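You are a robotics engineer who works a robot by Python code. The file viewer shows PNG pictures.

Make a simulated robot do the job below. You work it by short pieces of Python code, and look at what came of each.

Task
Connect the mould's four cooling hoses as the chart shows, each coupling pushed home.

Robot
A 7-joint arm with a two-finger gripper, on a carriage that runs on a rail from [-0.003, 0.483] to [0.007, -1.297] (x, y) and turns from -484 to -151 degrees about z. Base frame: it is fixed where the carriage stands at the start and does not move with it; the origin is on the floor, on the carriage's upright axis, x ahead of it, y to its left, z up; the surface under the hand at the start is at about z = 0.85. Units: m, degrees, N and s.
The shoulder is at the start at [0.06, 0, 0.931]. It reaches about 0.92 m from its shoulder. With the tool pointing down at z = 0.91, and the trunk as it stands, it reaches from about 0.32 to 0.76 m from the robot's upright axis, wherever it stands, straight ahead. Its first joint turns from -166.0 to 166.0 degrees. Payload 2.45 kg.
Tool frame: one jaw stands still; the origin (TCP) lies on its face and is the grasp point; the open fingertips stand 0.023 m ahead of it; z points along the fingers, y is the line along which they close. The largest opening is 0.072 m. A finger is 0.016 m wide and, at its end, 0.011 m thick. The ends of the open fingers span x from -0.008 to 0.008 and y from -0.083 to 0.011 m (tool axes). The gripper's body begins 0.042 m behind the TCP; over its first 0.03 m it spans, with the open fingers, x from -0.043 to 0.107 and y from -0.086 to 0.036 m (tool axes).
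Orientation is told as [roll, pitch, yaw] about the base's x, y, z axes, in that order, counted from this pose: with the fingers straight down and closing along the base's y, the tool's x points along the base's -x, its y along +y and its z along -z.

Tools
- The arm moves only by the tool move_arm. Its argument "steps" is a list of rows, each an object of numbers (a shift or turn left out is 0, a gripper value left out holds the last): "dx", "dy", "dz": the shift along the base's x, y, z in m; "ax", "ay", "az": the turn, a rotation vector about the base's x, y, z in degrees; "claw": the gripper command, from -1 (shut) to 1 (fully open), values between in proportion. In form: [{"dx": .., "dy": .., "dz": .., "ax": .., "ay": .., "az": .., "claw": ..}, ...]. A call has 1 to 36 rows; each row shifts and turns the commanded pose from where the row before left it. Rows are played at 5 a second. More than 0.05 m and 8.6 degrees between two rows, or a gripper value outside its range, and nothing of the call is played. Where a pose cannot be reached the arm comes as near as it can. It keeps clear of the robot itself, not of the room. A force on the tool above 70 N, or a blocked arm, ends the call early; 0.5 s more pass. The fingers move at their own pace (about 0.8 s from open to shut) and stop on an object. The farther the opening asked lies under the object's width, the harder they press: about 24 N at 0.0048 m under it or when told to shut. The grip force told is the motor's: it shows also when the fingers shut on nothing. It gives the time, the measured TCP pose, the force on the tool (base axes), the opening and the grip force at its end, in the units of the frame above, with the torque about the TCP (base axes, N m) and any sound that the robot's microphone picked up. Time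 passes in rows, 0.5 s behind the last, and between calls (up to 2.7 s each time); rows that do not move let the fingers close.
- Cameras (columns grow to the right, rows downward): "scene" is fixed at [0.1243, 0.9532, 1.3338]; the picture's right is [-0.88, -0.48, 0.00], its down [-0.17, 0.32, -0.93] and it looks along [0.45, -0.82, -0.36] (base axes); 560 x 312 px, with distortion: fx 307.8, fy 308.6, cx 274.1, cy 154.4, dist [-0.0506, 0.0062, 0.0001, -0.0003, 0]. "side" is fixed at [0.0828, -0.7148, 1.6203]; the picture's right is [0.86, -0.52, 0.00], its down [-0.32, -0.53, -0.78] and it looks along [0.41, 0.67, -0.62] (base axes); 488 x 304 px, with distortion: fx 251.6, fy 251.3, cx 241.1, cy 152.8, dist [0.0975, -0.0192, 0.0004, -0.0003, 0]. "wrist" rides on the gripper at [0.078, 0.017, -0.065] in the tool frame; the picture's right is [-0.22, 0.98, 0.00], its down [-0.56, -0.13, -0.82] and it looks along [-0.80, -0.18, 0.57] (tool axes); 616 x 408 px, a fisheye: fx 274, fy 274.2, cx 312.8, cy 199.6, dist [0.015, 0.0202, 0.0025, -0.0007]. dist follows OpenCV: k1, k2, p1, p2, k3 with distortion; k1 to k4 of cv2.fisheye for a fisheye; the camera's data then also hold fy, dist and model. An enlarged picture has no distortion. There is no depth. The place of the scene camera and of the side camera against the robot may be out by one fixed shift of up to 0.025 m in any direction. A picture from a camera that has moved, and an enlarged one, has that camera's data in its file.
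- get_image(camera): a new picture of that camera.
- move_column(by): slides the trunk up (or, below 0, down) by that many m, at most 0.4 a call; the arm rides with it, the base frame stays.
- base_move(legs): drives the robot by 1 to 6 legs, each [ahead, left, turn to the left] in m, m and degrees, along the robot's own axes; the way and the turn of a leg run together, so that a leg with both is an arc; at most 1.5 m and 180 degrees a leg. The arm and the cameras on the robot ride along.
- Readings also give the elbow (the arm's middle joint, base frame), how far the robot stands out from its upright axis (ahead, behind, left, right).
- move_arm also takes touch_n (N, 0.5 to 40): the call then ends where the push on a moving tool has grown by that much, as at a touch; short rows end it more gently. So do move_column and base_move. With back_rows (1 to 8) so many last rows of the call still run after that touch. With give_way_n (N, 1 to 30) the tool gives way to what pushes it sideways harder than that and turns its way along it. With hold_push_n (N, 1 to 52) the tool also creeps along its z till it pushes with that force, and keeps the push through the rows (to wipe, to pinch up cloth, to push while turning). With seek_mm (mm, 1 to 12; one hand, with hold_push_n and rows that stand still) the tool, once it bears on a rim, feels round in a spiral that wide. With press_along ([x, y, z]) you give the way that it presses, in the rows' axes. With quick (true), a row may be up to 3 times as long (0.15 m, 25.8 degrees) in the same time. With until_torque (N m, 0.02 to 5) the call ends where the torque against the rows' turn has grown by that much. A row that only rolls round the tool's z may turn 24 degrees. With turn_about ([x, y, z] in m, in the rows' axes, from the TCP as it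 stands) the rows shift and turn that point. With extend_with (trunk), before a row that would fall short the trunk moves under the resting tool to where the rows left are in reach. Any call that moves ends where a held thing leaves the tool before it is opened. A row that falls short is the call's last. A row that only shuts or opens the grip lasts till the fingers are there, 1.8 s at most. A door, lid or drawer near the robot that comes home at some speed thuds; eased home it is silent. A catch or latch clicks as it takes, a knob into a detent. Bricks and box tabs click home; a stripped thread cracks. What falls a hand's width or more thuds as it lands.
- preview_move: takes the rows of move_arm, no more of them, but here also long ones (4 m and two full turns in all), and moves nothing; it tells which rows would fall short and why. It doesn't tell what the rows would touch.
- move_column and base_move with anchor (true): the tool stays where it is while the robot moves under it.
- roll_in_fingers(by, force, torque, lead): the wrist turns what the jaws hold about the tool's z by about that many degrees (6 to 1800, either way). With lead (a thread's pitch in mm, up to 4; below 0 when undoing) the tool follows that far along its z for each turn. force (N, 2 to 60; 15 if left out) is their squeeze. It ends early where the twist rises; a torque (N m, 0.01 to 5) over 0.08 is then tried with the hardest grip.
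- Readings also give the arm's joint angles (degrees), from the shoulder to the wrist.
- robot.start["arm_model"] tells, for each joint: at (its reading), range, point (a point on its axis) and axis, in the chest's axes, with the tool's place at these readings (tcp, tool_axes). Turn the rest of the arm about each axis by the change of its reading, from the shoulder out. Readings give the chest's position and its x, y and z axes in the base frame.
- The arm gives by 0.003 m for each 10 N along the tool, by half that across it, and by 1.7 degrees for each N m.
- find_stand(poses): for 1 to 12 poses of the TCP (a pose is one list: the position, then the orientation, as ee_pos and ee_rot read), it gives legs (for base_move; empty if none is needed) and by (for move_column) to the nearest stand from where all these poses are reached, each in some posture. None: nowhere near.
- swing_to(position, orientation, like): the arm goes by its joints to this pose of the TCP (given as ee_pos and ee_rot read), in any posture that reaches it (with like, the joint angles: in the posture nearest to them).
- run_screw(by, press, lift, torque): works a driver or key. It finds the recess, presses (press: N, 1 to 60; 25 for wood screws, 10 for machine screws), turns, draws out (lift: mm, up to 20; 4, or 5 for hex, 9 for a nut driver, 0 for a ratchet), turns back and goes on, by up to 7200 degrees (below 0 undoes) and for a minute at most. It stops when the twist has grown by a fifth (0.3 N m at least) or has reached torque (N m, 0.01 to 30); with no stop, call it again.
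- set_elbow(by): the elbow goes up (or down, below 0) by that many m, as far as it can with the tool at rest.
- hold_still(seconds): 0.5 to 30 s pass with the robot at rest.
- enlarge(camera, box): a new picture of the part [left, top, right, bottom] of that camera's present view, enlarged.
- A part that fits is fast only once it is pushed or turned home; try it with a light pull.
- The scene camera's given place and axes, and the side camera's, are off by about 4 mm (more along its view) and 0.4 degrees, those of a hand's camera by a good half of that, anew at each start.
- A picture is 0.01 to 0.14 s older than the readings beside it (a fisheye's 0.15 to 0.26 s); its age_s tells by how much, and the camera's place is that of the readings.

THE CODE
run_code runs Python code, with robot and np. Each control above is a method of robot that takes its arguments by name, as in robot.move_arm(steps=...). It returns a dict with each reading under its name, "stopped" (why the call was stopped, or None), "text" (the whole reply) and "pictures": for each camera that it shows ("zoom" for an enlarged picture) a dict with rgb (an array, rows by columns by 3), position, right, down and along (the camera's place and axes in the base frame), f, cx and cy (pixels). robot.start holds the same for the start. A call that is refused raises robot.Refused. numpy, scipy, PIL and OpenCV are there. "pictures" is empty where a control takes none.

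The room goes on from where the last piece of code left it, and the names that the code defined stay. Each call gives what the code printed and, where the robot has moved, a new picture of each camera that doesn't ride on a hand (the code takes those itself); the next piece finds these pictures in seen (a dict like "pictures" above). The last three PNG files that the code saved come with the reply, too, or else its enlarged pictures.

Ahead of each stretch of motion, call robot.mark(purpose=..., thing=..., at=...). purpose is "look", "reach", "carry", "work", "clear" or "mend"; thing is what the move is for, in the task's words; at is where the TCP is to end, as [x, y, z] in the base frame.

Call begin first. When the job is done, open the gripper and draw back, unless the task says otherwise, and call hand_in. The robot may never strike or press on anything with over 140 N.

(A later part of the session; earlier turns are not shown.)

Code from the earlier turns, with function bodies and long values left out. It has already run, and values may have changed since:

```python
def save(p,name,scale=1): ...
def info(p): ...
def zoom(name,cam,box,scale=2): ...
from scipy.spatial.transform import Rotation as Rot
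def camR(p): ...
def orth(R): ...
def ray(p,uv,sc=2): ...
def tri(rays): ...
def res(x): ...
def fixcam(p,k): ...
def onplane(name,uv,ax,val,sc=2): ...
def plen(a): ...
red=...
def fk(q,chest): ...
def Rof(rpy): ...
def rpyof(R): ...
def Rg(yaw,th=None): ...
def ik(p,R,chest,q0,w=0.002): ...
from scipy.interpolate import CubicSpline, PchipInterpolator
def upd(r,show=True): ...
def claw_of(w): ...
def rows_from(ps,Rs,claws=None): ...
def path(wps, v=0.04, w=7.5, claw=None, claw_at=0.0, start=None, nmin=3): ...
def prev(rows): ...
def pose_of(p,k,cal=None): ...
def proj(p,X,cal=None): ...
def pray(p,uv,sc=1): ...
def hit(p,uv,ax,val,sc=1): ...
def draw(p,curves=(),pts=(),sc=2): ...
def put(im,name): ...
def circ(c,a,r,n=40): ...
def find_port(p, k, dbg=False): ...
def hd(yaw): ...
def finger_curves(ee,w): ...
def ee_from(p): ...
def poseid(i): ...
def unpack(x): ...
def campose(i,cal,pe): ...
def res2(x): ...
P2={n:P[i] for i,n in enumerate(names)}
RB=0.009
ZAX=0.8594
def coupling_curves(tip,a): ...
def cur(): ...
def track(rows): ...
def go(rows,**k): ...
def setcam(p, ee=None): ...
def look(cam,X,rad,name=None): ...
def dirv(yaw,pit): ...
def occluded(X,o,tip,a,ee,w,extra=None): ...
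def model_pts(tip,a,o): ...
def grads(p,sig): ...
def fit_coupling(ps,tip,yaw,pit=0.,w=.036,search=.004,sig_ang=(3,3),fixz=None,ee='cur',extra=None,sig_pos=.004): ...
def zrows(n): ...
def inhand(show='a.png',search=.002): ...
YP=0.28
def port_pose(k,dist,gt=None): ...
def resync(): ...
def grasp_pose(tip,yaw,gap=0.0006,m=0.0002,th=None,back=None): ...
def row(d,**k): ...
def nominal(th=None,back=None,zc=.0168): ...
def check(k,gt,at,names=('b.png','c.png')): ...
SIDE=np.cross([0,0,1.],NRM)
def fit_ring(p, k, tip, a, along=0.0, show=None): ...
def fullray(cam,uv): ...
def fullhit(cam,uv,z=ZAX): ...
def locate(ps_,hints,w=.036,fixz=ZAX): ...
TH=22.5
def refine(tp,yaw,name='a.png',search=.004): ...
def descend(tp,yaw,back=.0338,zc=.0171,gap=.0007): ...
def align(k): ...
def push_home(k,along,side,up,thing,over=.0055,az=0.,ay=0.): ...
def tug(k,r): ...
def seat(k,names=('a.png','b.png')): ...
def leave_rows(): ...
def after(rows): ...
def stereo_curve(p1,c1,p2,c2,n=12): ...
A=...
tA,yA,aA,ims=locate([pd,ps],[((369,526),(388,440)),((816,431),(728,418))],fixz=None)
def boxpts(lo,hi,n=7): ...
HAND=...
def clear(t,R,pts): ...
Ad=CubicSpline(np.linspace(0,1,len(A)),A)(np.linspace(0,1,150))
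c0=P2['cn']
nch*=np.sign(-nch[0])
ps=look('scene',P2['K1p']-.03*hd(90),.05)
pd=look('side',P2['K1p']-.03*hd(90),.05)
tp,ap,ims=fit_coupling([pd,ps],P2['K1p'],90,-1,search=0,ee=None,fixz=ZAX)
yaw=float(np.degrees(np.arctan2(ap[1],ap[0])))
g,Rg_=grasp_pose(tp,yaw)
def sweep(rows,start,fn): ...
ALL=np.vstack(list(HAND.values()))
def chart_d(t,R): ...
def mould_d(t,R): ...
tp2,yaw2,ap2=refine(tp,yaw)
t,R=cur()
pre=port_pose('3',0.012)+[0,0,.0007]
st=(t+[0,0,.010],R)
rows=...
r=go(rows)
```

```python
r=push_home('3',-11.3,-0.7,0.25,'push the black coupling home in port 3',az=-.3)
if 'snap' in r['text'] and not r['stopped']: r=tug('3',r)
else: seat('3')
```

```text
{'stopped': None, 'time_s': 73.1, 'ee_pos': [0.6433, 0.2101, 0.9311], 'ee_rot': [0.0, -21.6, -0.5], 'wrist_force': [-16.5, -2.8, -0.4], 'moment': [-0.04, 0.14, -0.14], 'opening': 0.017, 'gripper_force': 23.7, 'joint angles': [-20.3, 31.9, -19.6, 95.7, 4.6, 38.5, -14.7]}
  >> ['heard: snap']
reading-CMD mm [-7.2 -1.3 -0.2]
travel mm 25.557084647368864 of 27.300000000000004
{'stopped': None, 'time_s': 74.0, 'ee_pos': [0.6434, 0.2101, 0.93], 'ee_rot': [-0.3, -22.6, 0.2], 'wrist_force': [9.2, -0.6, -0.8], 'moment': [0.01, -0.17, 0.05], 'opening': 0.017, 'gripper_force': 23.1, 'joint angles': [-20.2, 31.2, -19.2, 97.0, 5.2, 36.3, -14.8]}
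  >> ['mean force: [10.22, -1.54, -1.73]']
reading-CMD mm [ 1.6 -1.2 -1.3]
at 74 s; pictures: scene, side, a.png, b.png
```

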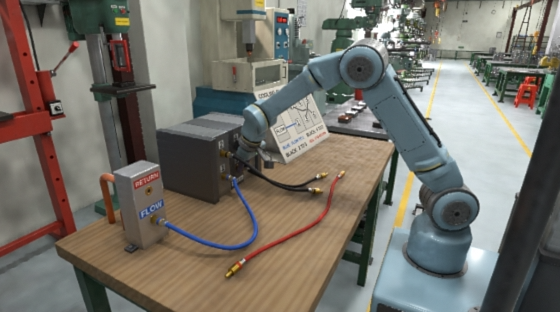

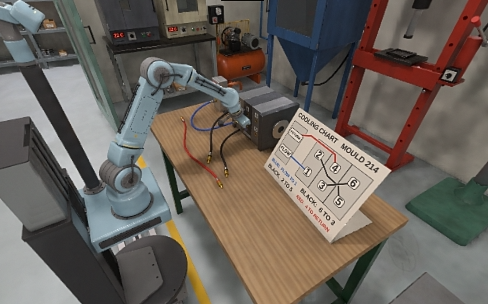

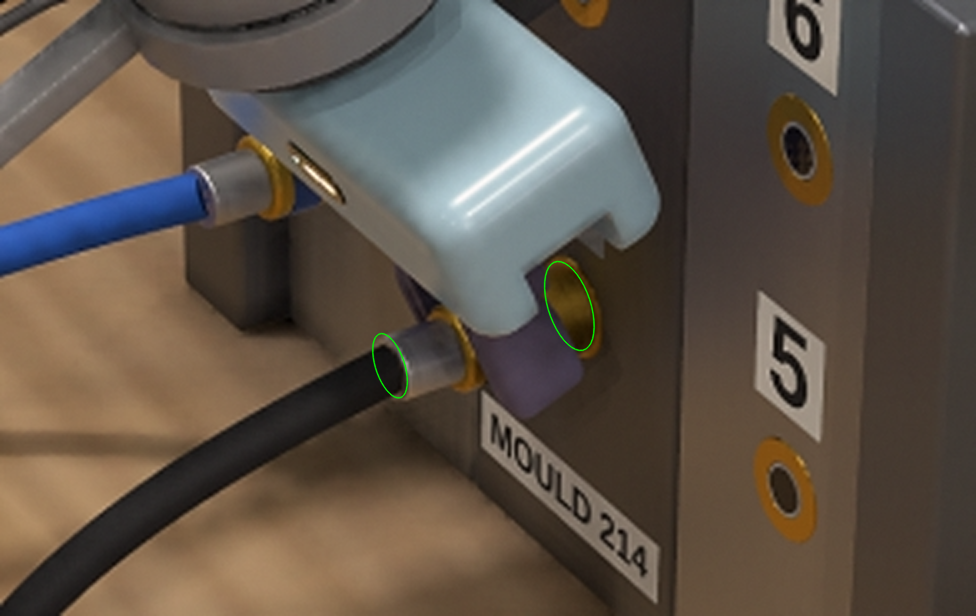

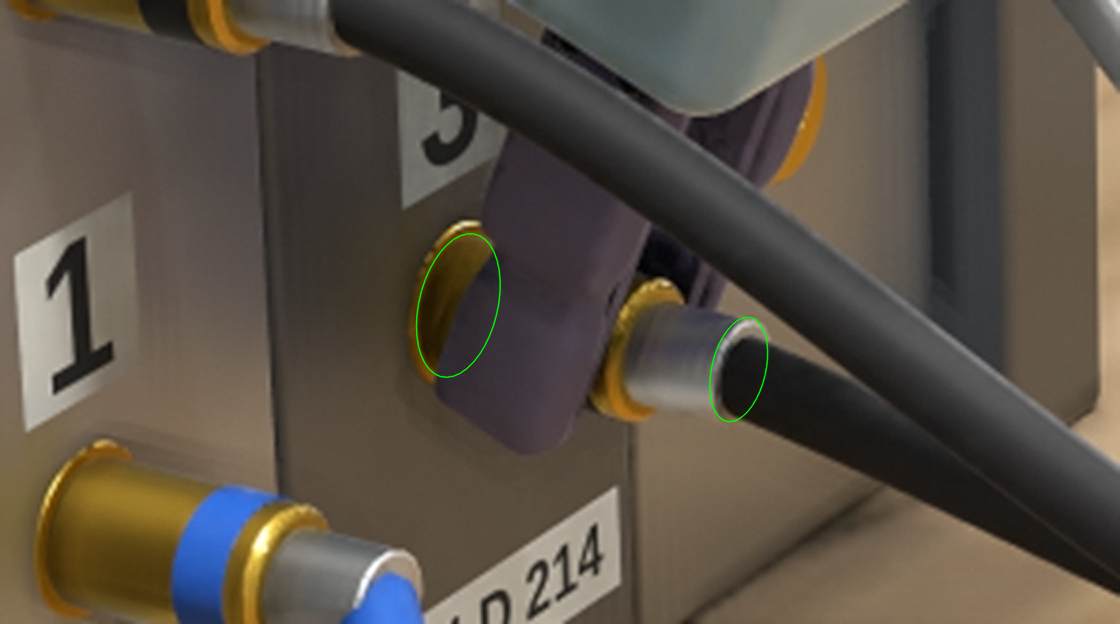

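```python
ps=look('scene',tA-.03*aA,.045); pd=look('side',tA-.03*aA,.05)
tA,aA,ims=fit_coupling([pd,ps],tA,yA,-19,search=0,ee=None); put(ims[0],'a.png')
yA=float(np.degrees(np.arctan2(aA[1],aA[0]))); pA=float(np.degrees(np.arcsin(aA[2])))
ps=look('scene',[.52,.1,.89],.16); pd=look('side',[.52,.1,.89],.18); put(draw(ps,[A]),'b.png'); put(draw(pd,[A]),'c.png')
```

```text
tip [0.4049 0.1153 0.8525] yaw -128.24 pitch -18.72 cost -3.77
at 74 s; pictures: a.png, b.png, c.png
```

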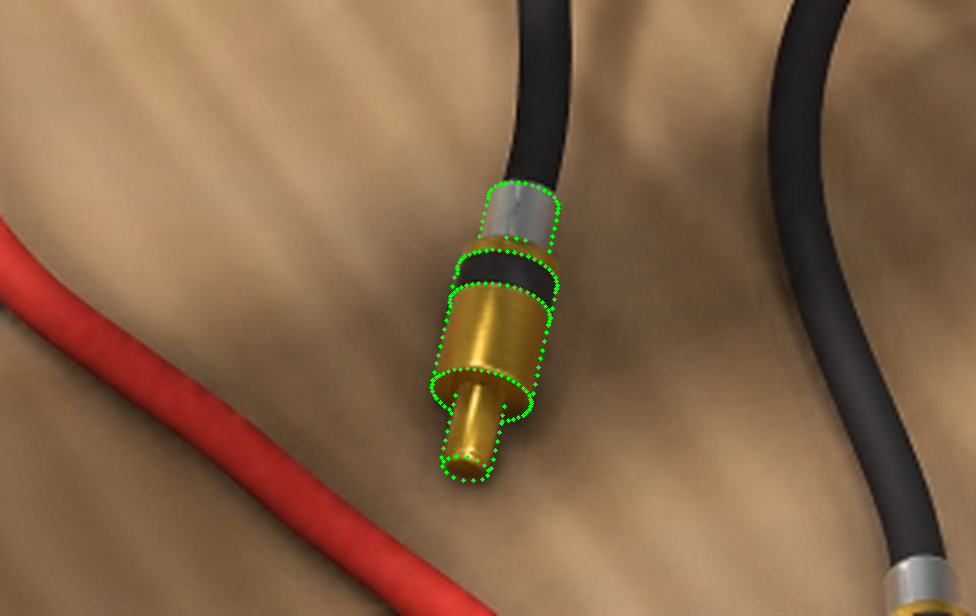

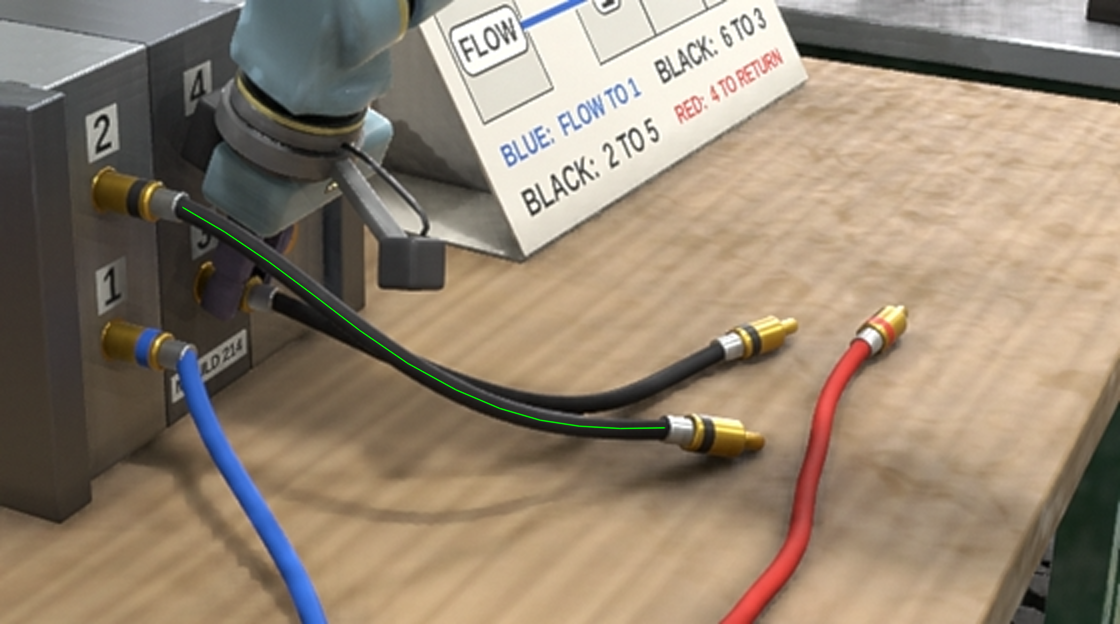

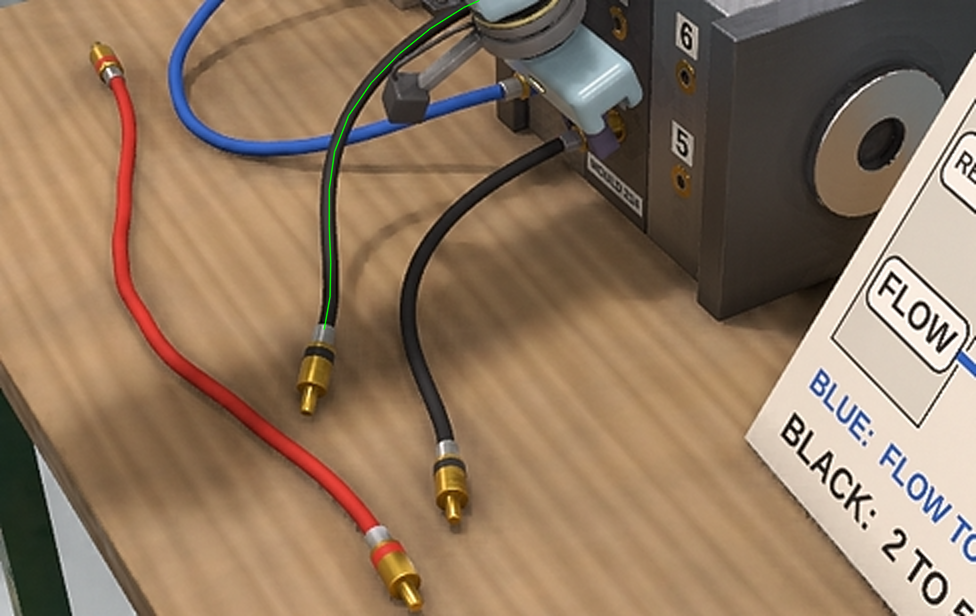

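```python
B=stereo_curve(ps,[(275,300),(330,325),(400,360),(470,388),(540,402),(600,401),(660,382),(720,351)],pd,[(563,144),(520,167),(470,199),(428,245),(408,300),(414,360),(432,405),(446,441)]); print(B.T,plen(B))
def dens(C): return CubicSpline(np.linspace(0,1,len(C)),C)(np.linspace(0,1,150))
Bd=dens(B); REDd=dens(np.array(red)+[.002,0,0])
REL=23.
def incl_pose(tip,yaw,pit,back=.0338,zc=.0147,gap=.0007):
    a=dirv(np.radians(yaw),np.radians(pit)); th=REL+pit; R=Rg(yaw,th); return tip-back*a-R@np.array([0,-(RB+gap),zc]),R,th
g,Rg_,th=incl_pose(tA,yA,pA); print(g,th,'tip height',(g+HAND['fing']@Rg_.T)[:,2].min())
print('A',clear(g,Rg_,Ad[:-5]),'\nB',clear(g,Rg_,Bd),'\nred',clear(g,Rg_,REDd))
pre=g-0.026*Rg_[:,2]+.001*Rg_[:,1]
t,R=after(leave_rows())
rows=path([(t-.04*R[:,2]+.001*SIDE,[0,-TH,0]),([.575,.19,1.005],[0,-19,-18]),([.49,.16,.995],[0,-10,-85]),(g-.065*Rg_[:,2]+[.005,0,0],[0,-th,yA+5]),(pre,[0,-th,yA])],v=0.04,w=8,start=(t,R))+zrows(2); prev(leave_rows()+rows)
print(sweep(rows,(t,R),mould_d)); print(sweep(rows,(t,R),lambda t,R:min(clear(t,R,Ad[:-8]).values())))
```

```text
[[0.6295 0.6046 0.5799 0.5557 0.5328 0.5126 0.4961 0.484  0.4758 0.4704 0.465  0.4565]
 [0.2016 0.2016 0.2016 0.1993 0.1922 0.1792 0.1613 0.1398 0.1161 0.0915 0.0668 0.0431]
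 [0.915  0.91   0.9038 0.8963 0.8879 0.8799 0.8727 0.8667 0.8623 0.8588 0.8575 0.861 ]] 0.27946592976094137
[0.433  0.1353 0.878 ] 4.276337019086537 tip height 0.8544745444059818
A {'body': 45, 'box': 74, 'ring': 73, 'cam': 42, 'arm': 71, 'fing': 25} 
B {'body': 53, 'box': 78, 'ring': 85, 'cam': 45, 'arm': 76, 'fing': 34} 
red {'body': 65, 'box': 78, 'ring': 106, 'cam': 157, 'arm': 151, 'fing': 33}
24 every row is in reach
[9, 25, 46, 63, 74, 84, 94, 103, 112, 120, 127, 136, 144, 146, 145, 142, 140, 139, 139, 139, 139, 139]
[30, 43, 66, 77, 84, 90, 94, 97, 96, 94, 91, 89, 88, 88, 85, 78, 67, 51, 33, 29, 29, 29]
at 74 s; pictures: scene, side
```

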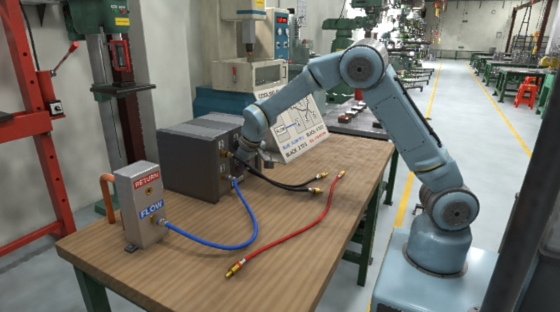

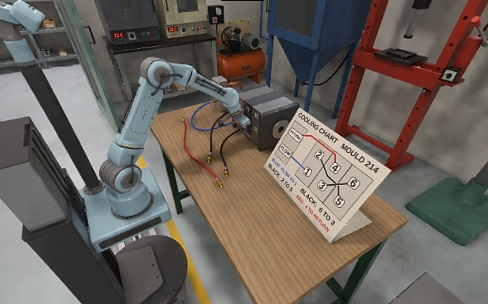

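```python
rows=path([(t-.036*R[:,2]+.001*SIDE,[0,-TH,0]),([.575,.19,.982],[0,-19,-18]),([.49,.16,.972],[0,-10,-85]),(g-.06*Rg_[:,2]+[.005,0,0],[0,-th,yA+5]),(pre,[0,-th,yA])],v=0.04,w=8,start=(t,R))+zrows(2)
cl=sweep(rows,(t,R),lambda t,R:min(clear(t,R,Ad[:-8]).values())); print(cl); assert min(cl)>20
robot.mark(purpose='clear',thing='black coupling in port 3',at=(t-.036*R[:,2]).tolist())
r=go(leave_rows())
robot.mark(purpose='reach',thing='black hose from port 2, free coupling',at=g.tolist())
r=go(rows)
pw=look('wrist',tA-.035*aA,.04); tp2,ap2,ims=fit_coupling([pw],tA,yA,pA,search=.004); put(ims[0][150:1100,150:1100],'a.png')
```

```text
[30, 42, 57, 67, 72, 76, 79, 79, 77, 74, 72, 70, 69, 70, 67, 63, 56, 48, 33, 29, 29, 29]
{'stopped': None, 'time_s': 74.8, 'ee_pos': [0.6444, 0.213, 0.9295], 'ee_rot': [-0.3, -22.6, 0.2], 'wrist_force': [0.9, 0.8, -1.5], 'moment': [0.01, 0.0, 0.04], 'opening': 0.0359, 'gripper_force': 0.1, 'joint angles': [-20.5, 31.3, -19.3, 96.9, 5.1, 36.4, -14.5]}
reading-CMD mm [-0.4 -0.3 -1.8]
{'stopped': None, 'time_s': 79.2, 'ee_pos': [0.4334, 0.1358, 0.9034], 'ee_rot': [0.1, -4.4, -128.2], 'wrist_force': [0.6, -0.7, -0.4], 'moment': [-0.02, 0.01, -0.01], 'opening': 0.0359, 'gripper_force': 0.1, 'joint angles': [-48.0, 27.1, -61.2, 124.8, 12.8, 54.8, 83.0]}
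  >> ['mean force: [-0.36, 0.1, -0.5]']
reading-CMD mm [-1.6 -0.4 -0.5]
tip [0.4047 0.1159 0.8547] yaw -128.54 pitch -18.47 cost -1.31
 in tool: axis at x=0 [  0.   -11.06  38.7 ] back 33.5 dir [-0.9222 -0.0049  0.3866]
at 79 s; pictures: scene, side, a.png
```

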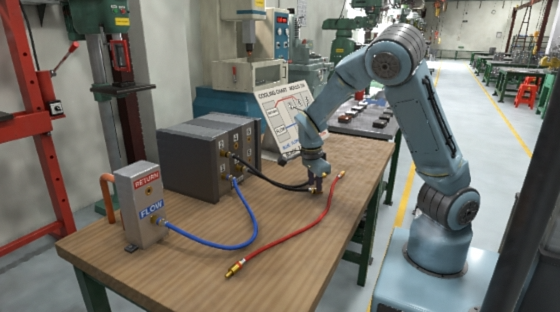

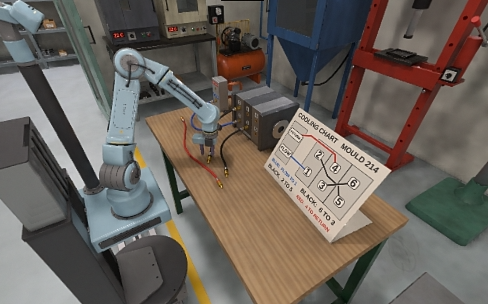

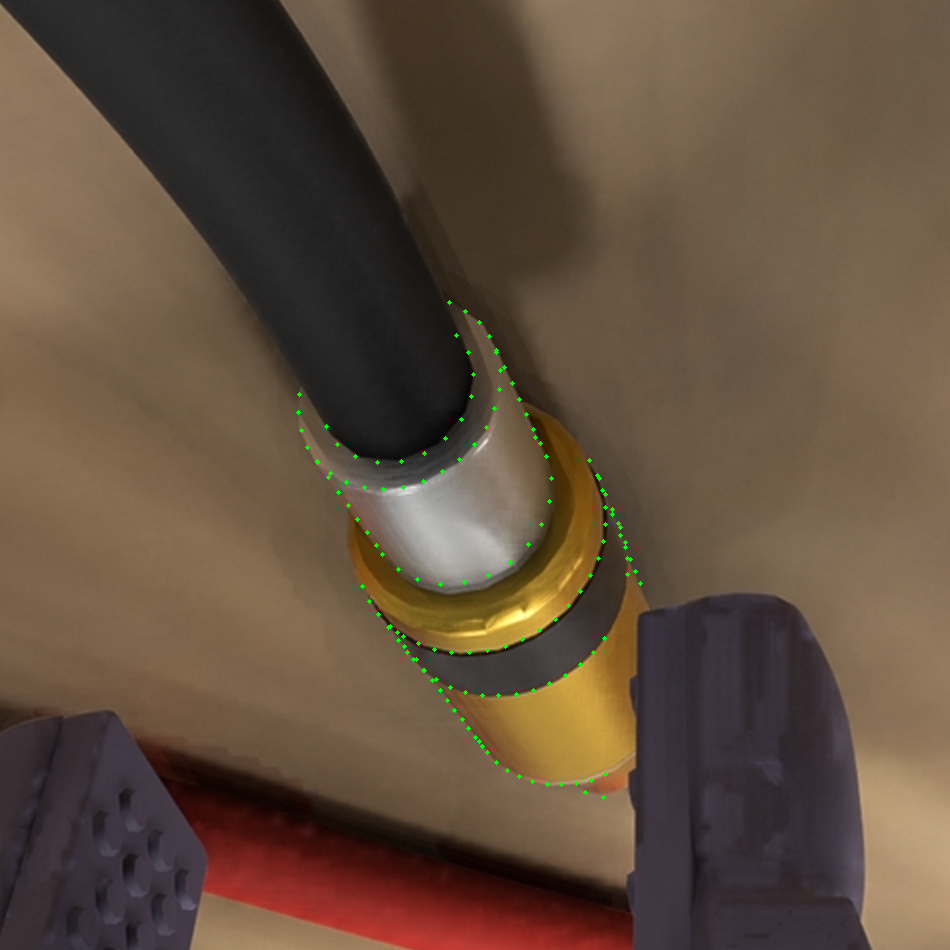

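```python
yaw=(yA+np.degrees(np.arctan2(ap2[1],ap2[0])))/2; pit=-18.6
g,Rg_,th=incl_pose(tp2,yaw,pit,back=.0341,zc=.0145); t,_=cur(); print(g,'tip height',(g+HAND['fing']@Rg_.T)[:,2].min())
rows=path([((t+g)/2+.0004*Rg_[:,1],[0,-th,yaw]),(g,[0,-th,yaw])],v=0.009)
r=go(rows+zrows(1)+[dict(claw=-1)])
GT,AT=nominal(th=REL,back=.0333,zc=.0148)
gt,at=inhand('a.png'); print(np.degrees(np.arcsin(at[2])))
```

```text
[0.4331 0.1361 0.8801] tip height 0.856514370386342
{'stopped': None, 'time_s': 81.2, 'ee_pos': [0.4331, 0.1341, 0.8796], 'ee_rot': [0.0, -4.4, -128.1], 'wrist_force': [0.0, 1.0, 0.5], 'moment': [0.0, -0.01, 0.02], 'opening': 0.0169, 'gripper_force': 23.7, 'joint angles': [-45.1, 29.4, -58.1, 126.5, 17.6, 50.8, 81.0]}
  >> ['mean force: [-0.28, 0.1, 0.13]']
reading-CMD mm [ 0.  -2.  -0.5]
tip [0.4056 0.1155 0.8543] yaw -128.65 pitch -18.36 cost -1.05
 in tool: axis at x=0 [ 0.   -8.6  15.16] back 33.7 dir [-0.9221 -0.0043  0.3869]
22.75997131852604
at 81 s; pictures: scene, side, a.png
```

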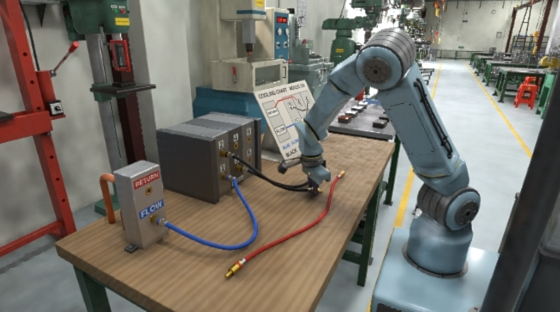

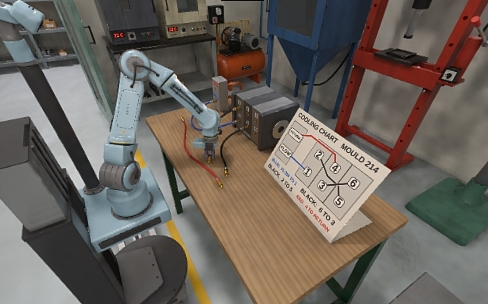

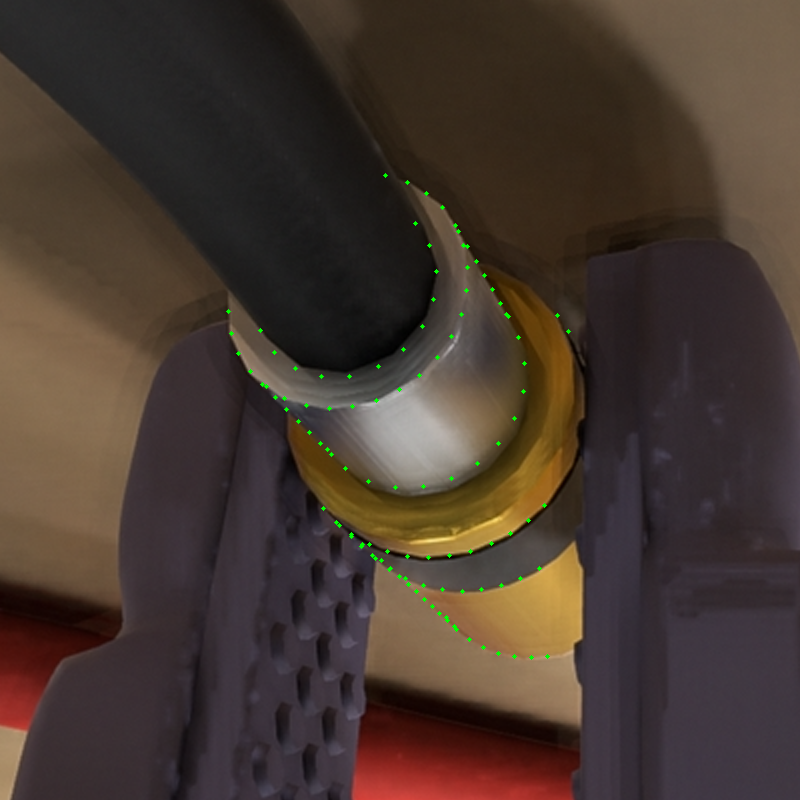

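```python
TH=22.8
GT,AT=nominal(back=.0336,zc=.0152)
def at_G(G,th,yaw,zc=.0152): return (np.array(G)-Rg(yaw,th)@np.array([0,-.0085,zc]),[0,-th,yaw])
t,R=cur(); pre=port_pose('5',0.012)+[0,0,.0006]
rows=[row([0,0,.003]),row([0,0,.007])]; st=(t+[0,0,.010],R)
rows+=path([at_G([.437,.133,.898],6,-120),at_G([.475,.112,.918],11,-90),at_G([.545,.108,.920],18,-45),at_G([.598,.123,.917],22,-10),(pre,[0,-TH,YP])],v=0.022,w=5.7,start=st)+zrows(2); prev(rows)
print(sweep(rows,(t,R),mould_d)); print(sweep(rows,(t,R),lambda t,R:min(clear(t,R,Bd).values())))
robot.mark(purpose='carry',thing='black hose from port 2 to port 5',at=pre.tolist())
r=go(rows)
if r['stopped']: resync()
gt,at=align('5')
put(draw(look('side',[.55,.15,.92],.15)),'a.png')
```

```text
29 every row is in reach
[141, 141, 140, 139, 139, 140, 142, 145, 146, 141, 133, 126, 119, 112, 103, 95, 88, 81, 76, 74, 71, 66, 60, 53, 43, 33, 29, 29, 29]
[34, 34, 32, 33, 34, 36, 40, 43, 45, 46, 46, 47, 48, 50, 54, 60, 66, 73, 74, 72, 69, 65, 62, 59, 57, 56, 55, 55, 55]
{'stopped': None, 'time_s': 87.1, 'ee_pos': [0.6174, 0.1345, 0.9292], 'ee_rot': [0.0, -22.9, 0.1], 'wrist_force': [0.4, 0.0, -0.3], 'moment': [0.02, -0.01, -0.05], 'opening': 0.0169, 'gripper_force': 24.5, 'joint angles': [-4.9, 26.8, -8.9, 103.8, 2.8, 31.5, -19.1]}
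  >> ['mean force: [-0.2, 0.42, -0.67]']
reading-CMD mm [-1.2 -1.  -0.6]
tip [0.6585 0.1267 0.9159] yaw -0.38 pitch 0.18 cost -0.82
 in tool: axis at x=0 [ 0.   -8.51 15.21] back 33.9 dir [-0.923  -0.0115  0.3846]
tip [0.6582 0.1265 0.9148] yaw -0.19 pitch 0.69 cost -1.63
 in tool: axis at x=0 [-0.   -8.9  16.69] back 33.0 dir [-0.9264 -0.0082  0.3763]
hand model along -11.7 side -0.40 up 0.70
fixed cams along -12.0 side -0.68 up -0.37
wrist ring [0.7639 1.5687] tip rel port: side -1.17 up -0.87
3 [ 0.01 -1.87  3.39] 15.4 20.4
4 [-0.    0.07  1.32] 20.7 20.9
6 [ 0.03 -6.87  0.96] 27.3 30.2
at 87 s; pictures: scene, side, b.png, c.png, a.png
```

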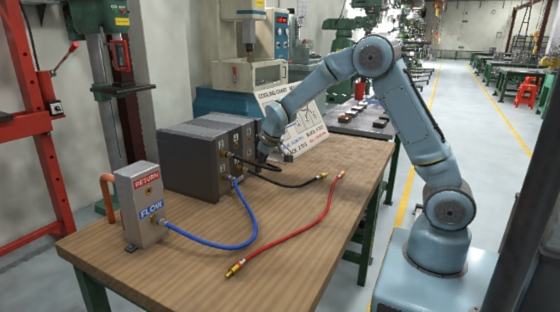

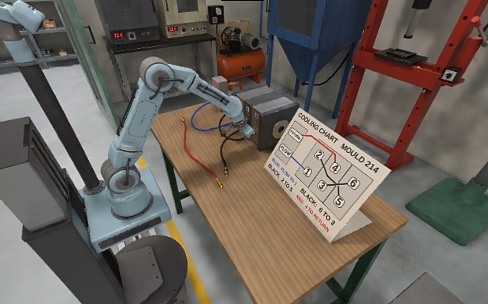

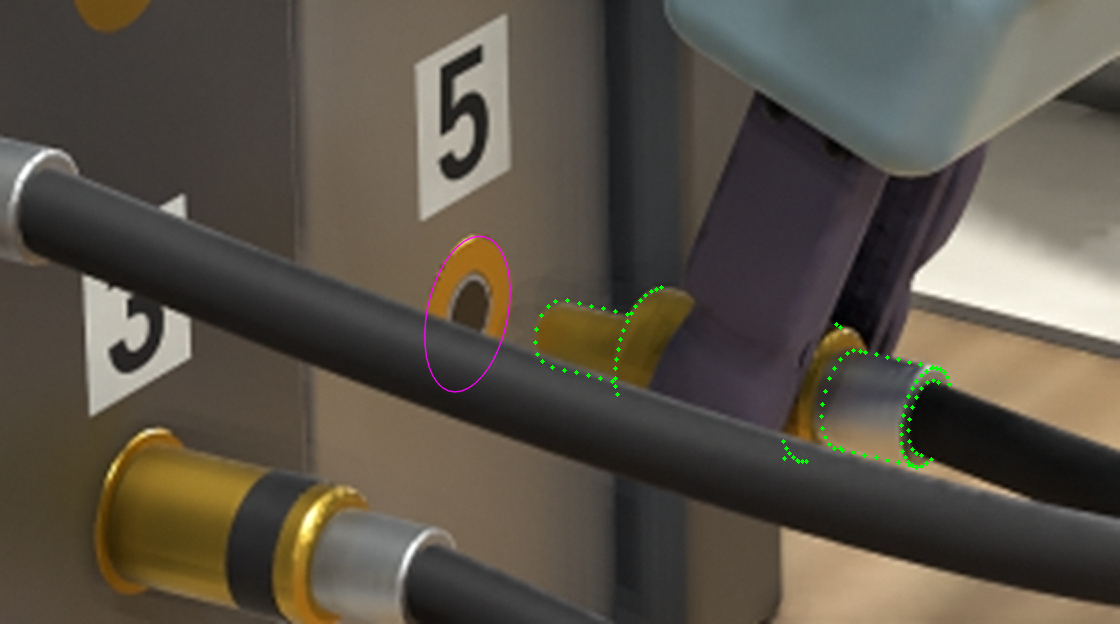

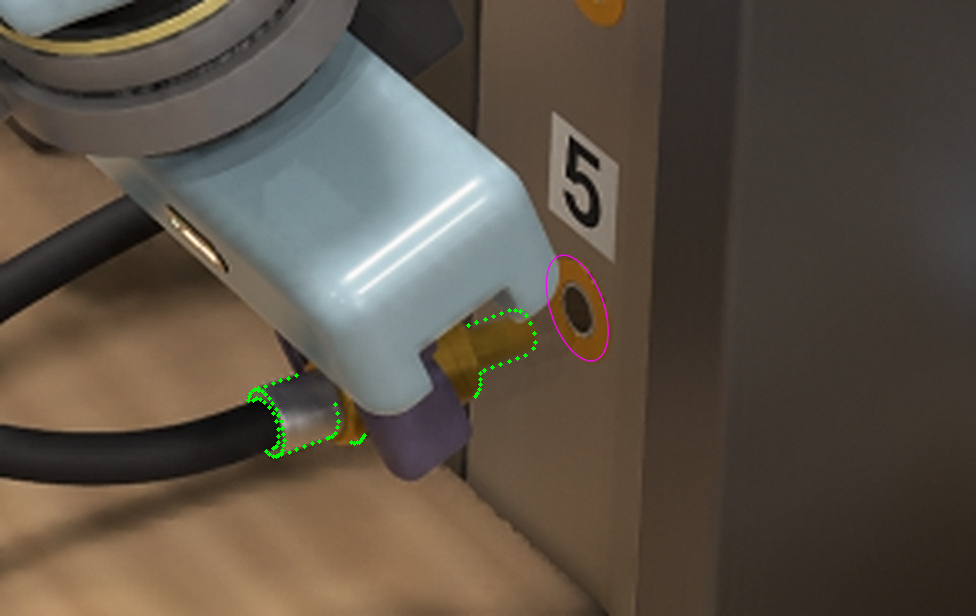

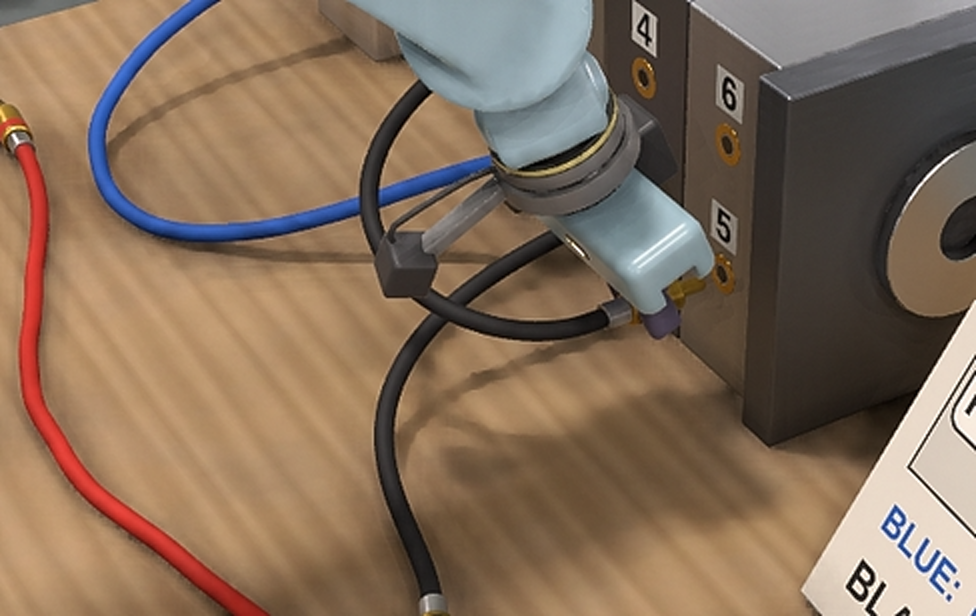

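```python
r=push_home('5',-12.0,-0.9,-0.6,'push the black coupling home in port 5',az=.5,over=.005)
if 'snap' in r['text'] and not r['stopped']: r=tug('5',r)
else: seat('5')
```

```text
{'stopped': None, 'time_s': 89.5, 'ee_pos': [0.6452, 0.1361, 0.9286], 'ee_rot': [0.0, -22.2, 0.3], 'wrist_force': [-17.0, -0.3, 0.4], 'moment': [-0.01, 0.22, -0.16], 'opening': 0.0169, 'gripper_force': 23.9, 'joint angles': [-4.7, 30.5, -8.9, 96.9, 1.4, 36.0, -19.7]}
  >> ['heard: snap']
reading-CMD mm [-6.4 -0.4 -1.8]
travel mm 26.593572615577123 of 28.0
{'stopped': None, 'time_s': 90.4, 'ee_pos': [0.6449, 0.1357, 0.9281], 'ee_rot': [-0.2, -23.0, 1.1], 'wrist_force': [9.9, -0.9, -0.6], 'moment': [-0.03, -0.13, -0.04], 'opening': 0.0169, 'gripper_force': 23.9, 'joint angles': [-4.2, 30.0, -8.3, 97.9, 1.9, 34.4, -20.3]}
  >> ['mean force: [9.77, -0.59, -0.7]']
reading-CMD mm [ 2.2 -0.8 -2.3]
at 90 s; pictures: scene, side, a.png, b.png
```

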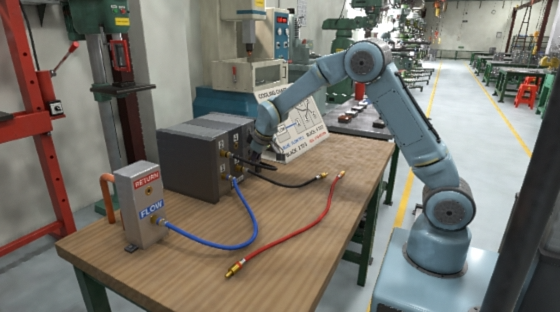

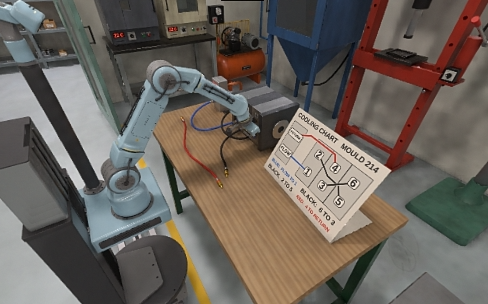

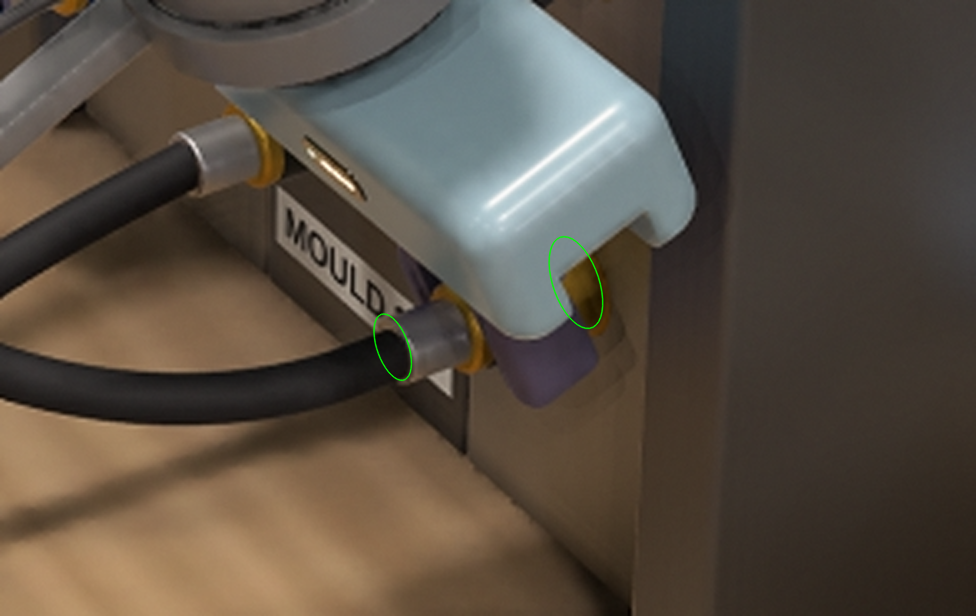

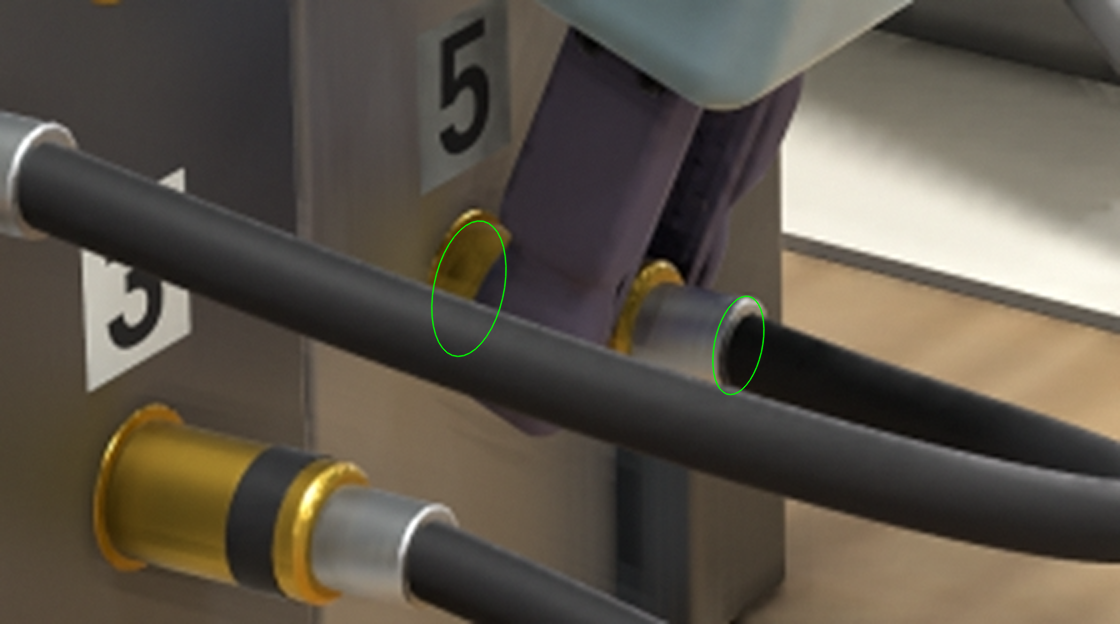

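```python
X=B[-1]+.03*hd(-112)
ps=look('scene',X,.05); pd=look('side',X,.06)
tB,aB,ims=fit_coupling([pd,ps],B[-1]+.058*hd(-112)-[0,0,.003],-112,-3,search=.005,ee=None,sig_ang=(6,4)); put(ims[0],'a.png'); put(ims[1],'b.png')
yB=float(np.degrees(np.arctan2(aB[1],aB[0]))); pB=float(np.degrees(np.arcsin(aB[2])))
```

```text
tip [ 0.4329 -0.0124  0.8579] yaw -114.38 pitch -0.60 cost -3.73
at 90 s; pictures: a.png, b.png
```

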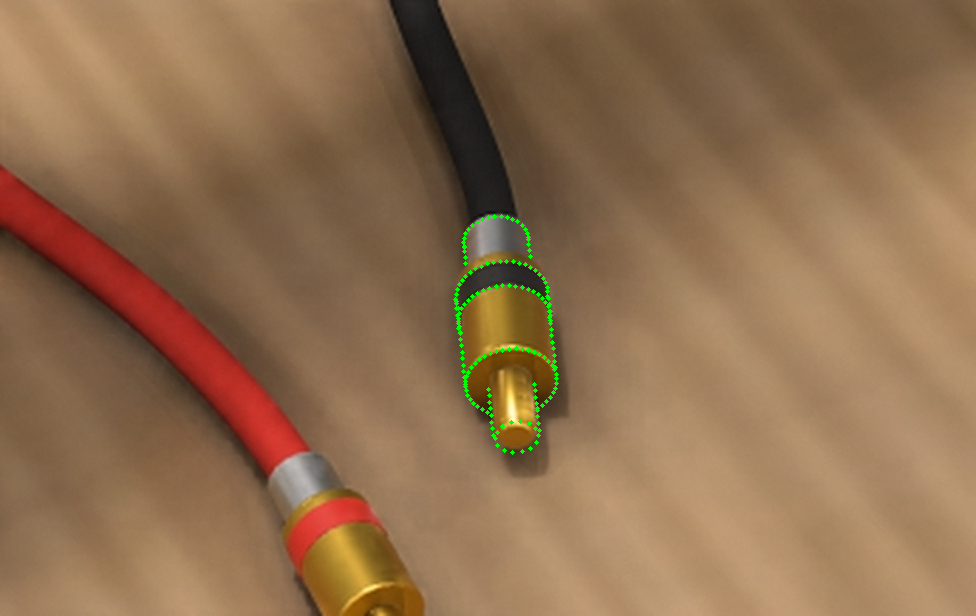

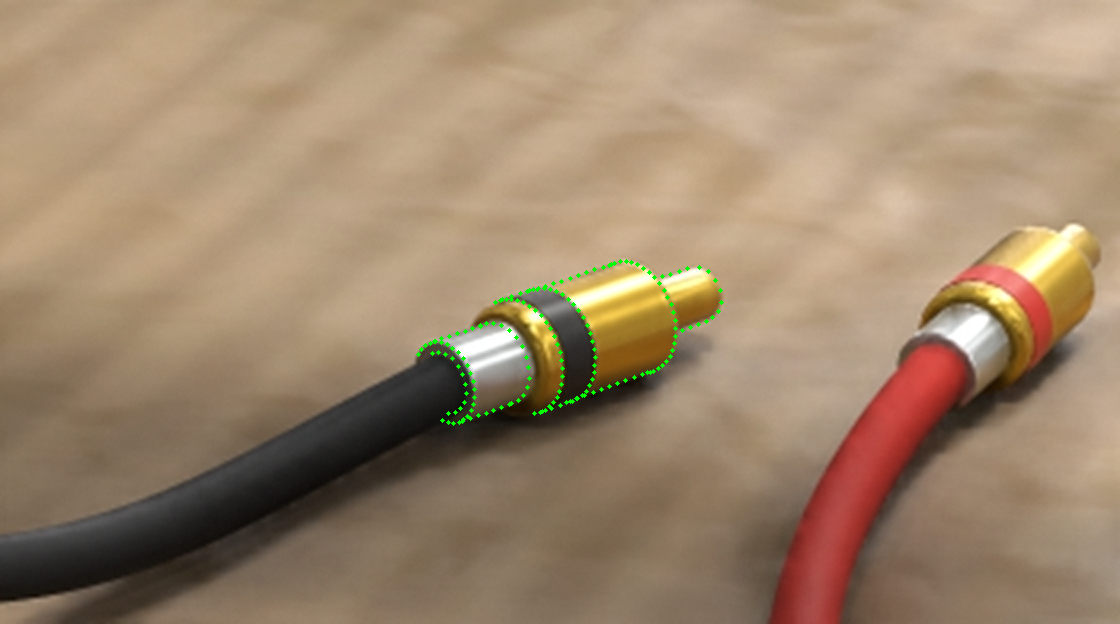

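```python
Ad=dens(np.array([[.628,.277,.99],[.57,.275,.975],[.532,.245,.955],[.522,.2,.935],[.535,.158,.92],[.572,.133,.914],[.628,.127,.915]]))
TH0=TH; TH=20.
g,Rg_=grasp_pose(tB,yB); pre=g-0.024*Rg_[:,2]+.001*Rg_[:,1]
t,R=after(leave_rows())
rows=path([(t-.036*R[:,2]+.001*SIDE,[0,-TH0,0]),([.575,.105,.975],[0,-22,-20]),([.50,.06,.965],[0,-21,-78]),(g-.06*Rg_[:,2]+[.003,0,0],[0,-TH,yB+5]),(pre,[0,-TH,yB])],v=0.04,w=8,start=(t,R))+zrows(2); prev(leave_rows()+rows)
cl=sweep(rows,(t,R),lambda t,R:min(clear(t,R,Ad).values())); print(cl,sweep(rows,(t,R),mould_d),sweep(rows,(t,R),chart_d)); assert min(cl)>12
robot.mark(purpose='clear',thing='black coupling in port 5',at=(t-.036*R[:,2]).tolist())
r=go(leave_rows())
robot.mark(purpose='reach',thing='black hose from port 3, free coupling',at=g.tolist())
r=go(rows)
tp2,yaw2,ap2=refine(tB,yB)
```

```text
22 every row is in reach
[17, 30, 35, 38, 43, 49, 56, 63, 70, 67, 63, 61, 59, 56, 50, 42, 26, 22, 22, 22] [8, 28, 44, 59, 67, 76, 86, 96, 105, 112, 119, 127, 131, 134, 134, 127, 121, 119, 119, 119] [999, 999, 999, 999, 999, 999, 999, 999, 999, 999, 999, 999, 999, 999, 999, 999, 179, 173, 173, 173]
{'stopped': None, 'time_s': 91.1, 'ee_pos': [0.6445, 0.137, 0.9291], 'ee_rot': [-0.4, -22.6, 1.3], 'wrist_force': [-0.3, 0.7, -0.1], 'moment': [-0.01, -0.01, -0.01], 'opening': 0.0354, 'gripper_force': 0.1, 'joint angles': [-4.8, 30.1, -8.7, 97.7, 1.3, 35.0, -19.9]}
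reading-CMD mm [-1.2 -1.5 -1.3]
{'stopped': None, 'time_s': 95.1, 'ee_pos': [0.4612, 0.0249, 0.8965], 'ee_rot': [0.1, -20.0, -114.3], 'wrist_force': [-0.1, 0.2, 0.6], 'moment': [0.0, -0.01, -0.01], 'opening': 0.0354, 'gripper_force': 0.0, 'joint angles': [-32.1, 33.9, -55.6, 116.7, -3.1, 52.4, 73.7]}
  >> ['mean force: [-0.23, 0.11, -0.7]']
reading-CMD mm [-0.6 -1.  -0.9]
tip [ 0.4324 -0.0105  0.8604] yaw -114.69 pitch -0.24 cost -1.48
 in tool: axis at x=0 [  0.   -11.66  39.26] back 31.8 dir [-0.9382 -0.0055  0.346 ]
at 95 s; pictures: scene, side, a.png
```

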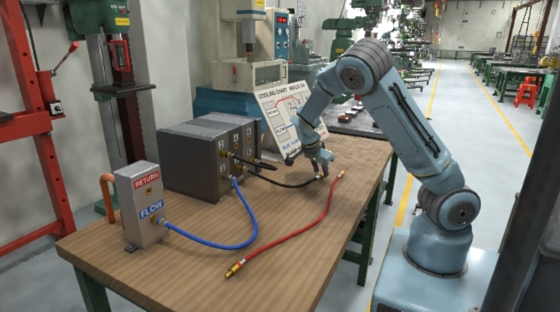

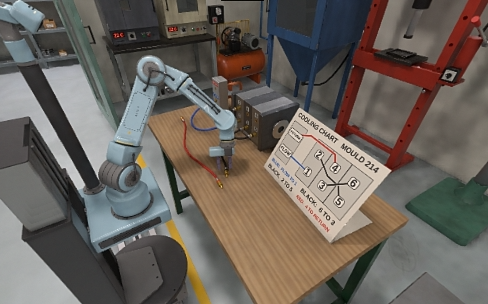

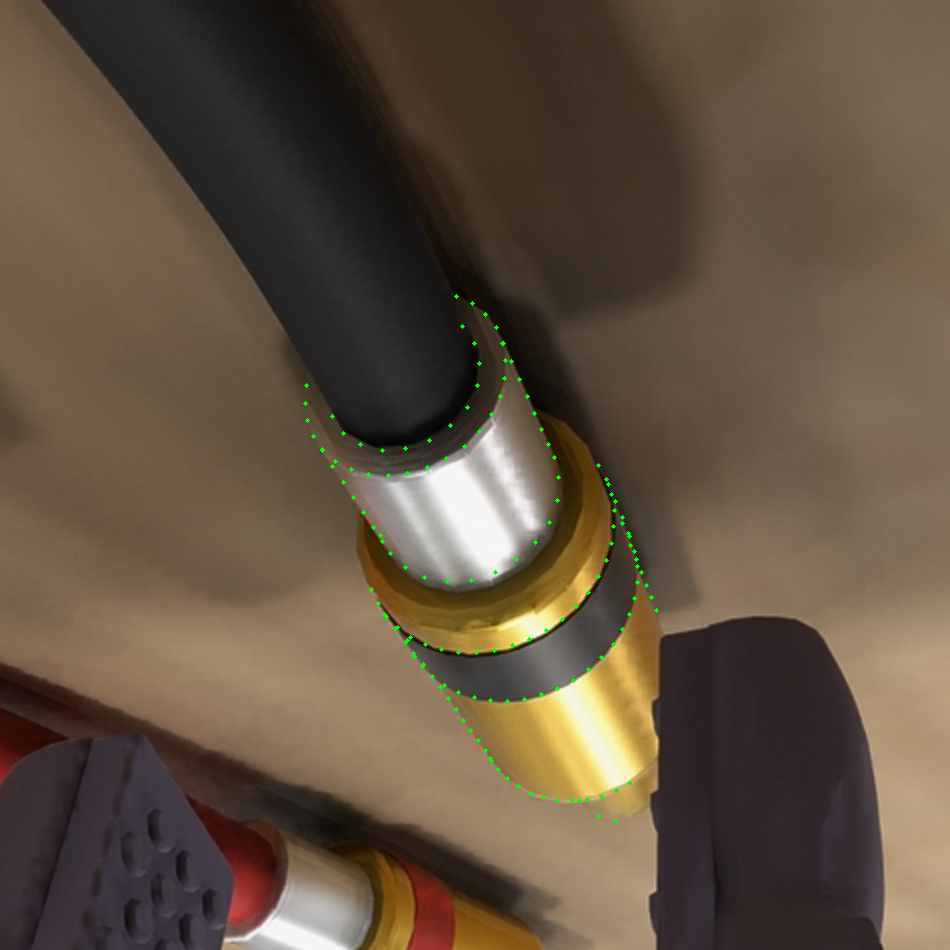

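```python
tp2[2]=tp2[2]-.035*ap2[2]
r=descend(tp2,-114.5,zc=.0164,back=.0335)
GT,AT=nominal(zc=.0168)
gt,at=inhand('a.png')
```

```text
{'stopped': None, 'time_s': 97.1, 'ee_pos': [0.4554, 0.0198, 0.8753], 'ee_rot': [0.0, -19.9, -114.6], 'wrist_force': [-0.3, -0.6, 0.9], 'moment': [0.0, -0.02, 0.0], 'opening': 0.0167, 'gripper_force': 23.9, 'joint angles': [-30.2, 35.5, -54.0, 118.6, -0.2, 48.4, 73.9]}
  >> ['mean force: [-0.19, 0.59, 0.44]']
reading-CMD mm [-2.  -1.3 -0.6]
tip [ 0.4335 -0.0112  0.8599] yaw -114.34 pitch 0.24 cost -1.06
 in tool: axis at x=0 [ 0.   -8.46 17.19] back 33.4 dir [-0.9411  0.0028  0.3381]
at 97 s; pictures: scene, side, a.png
```

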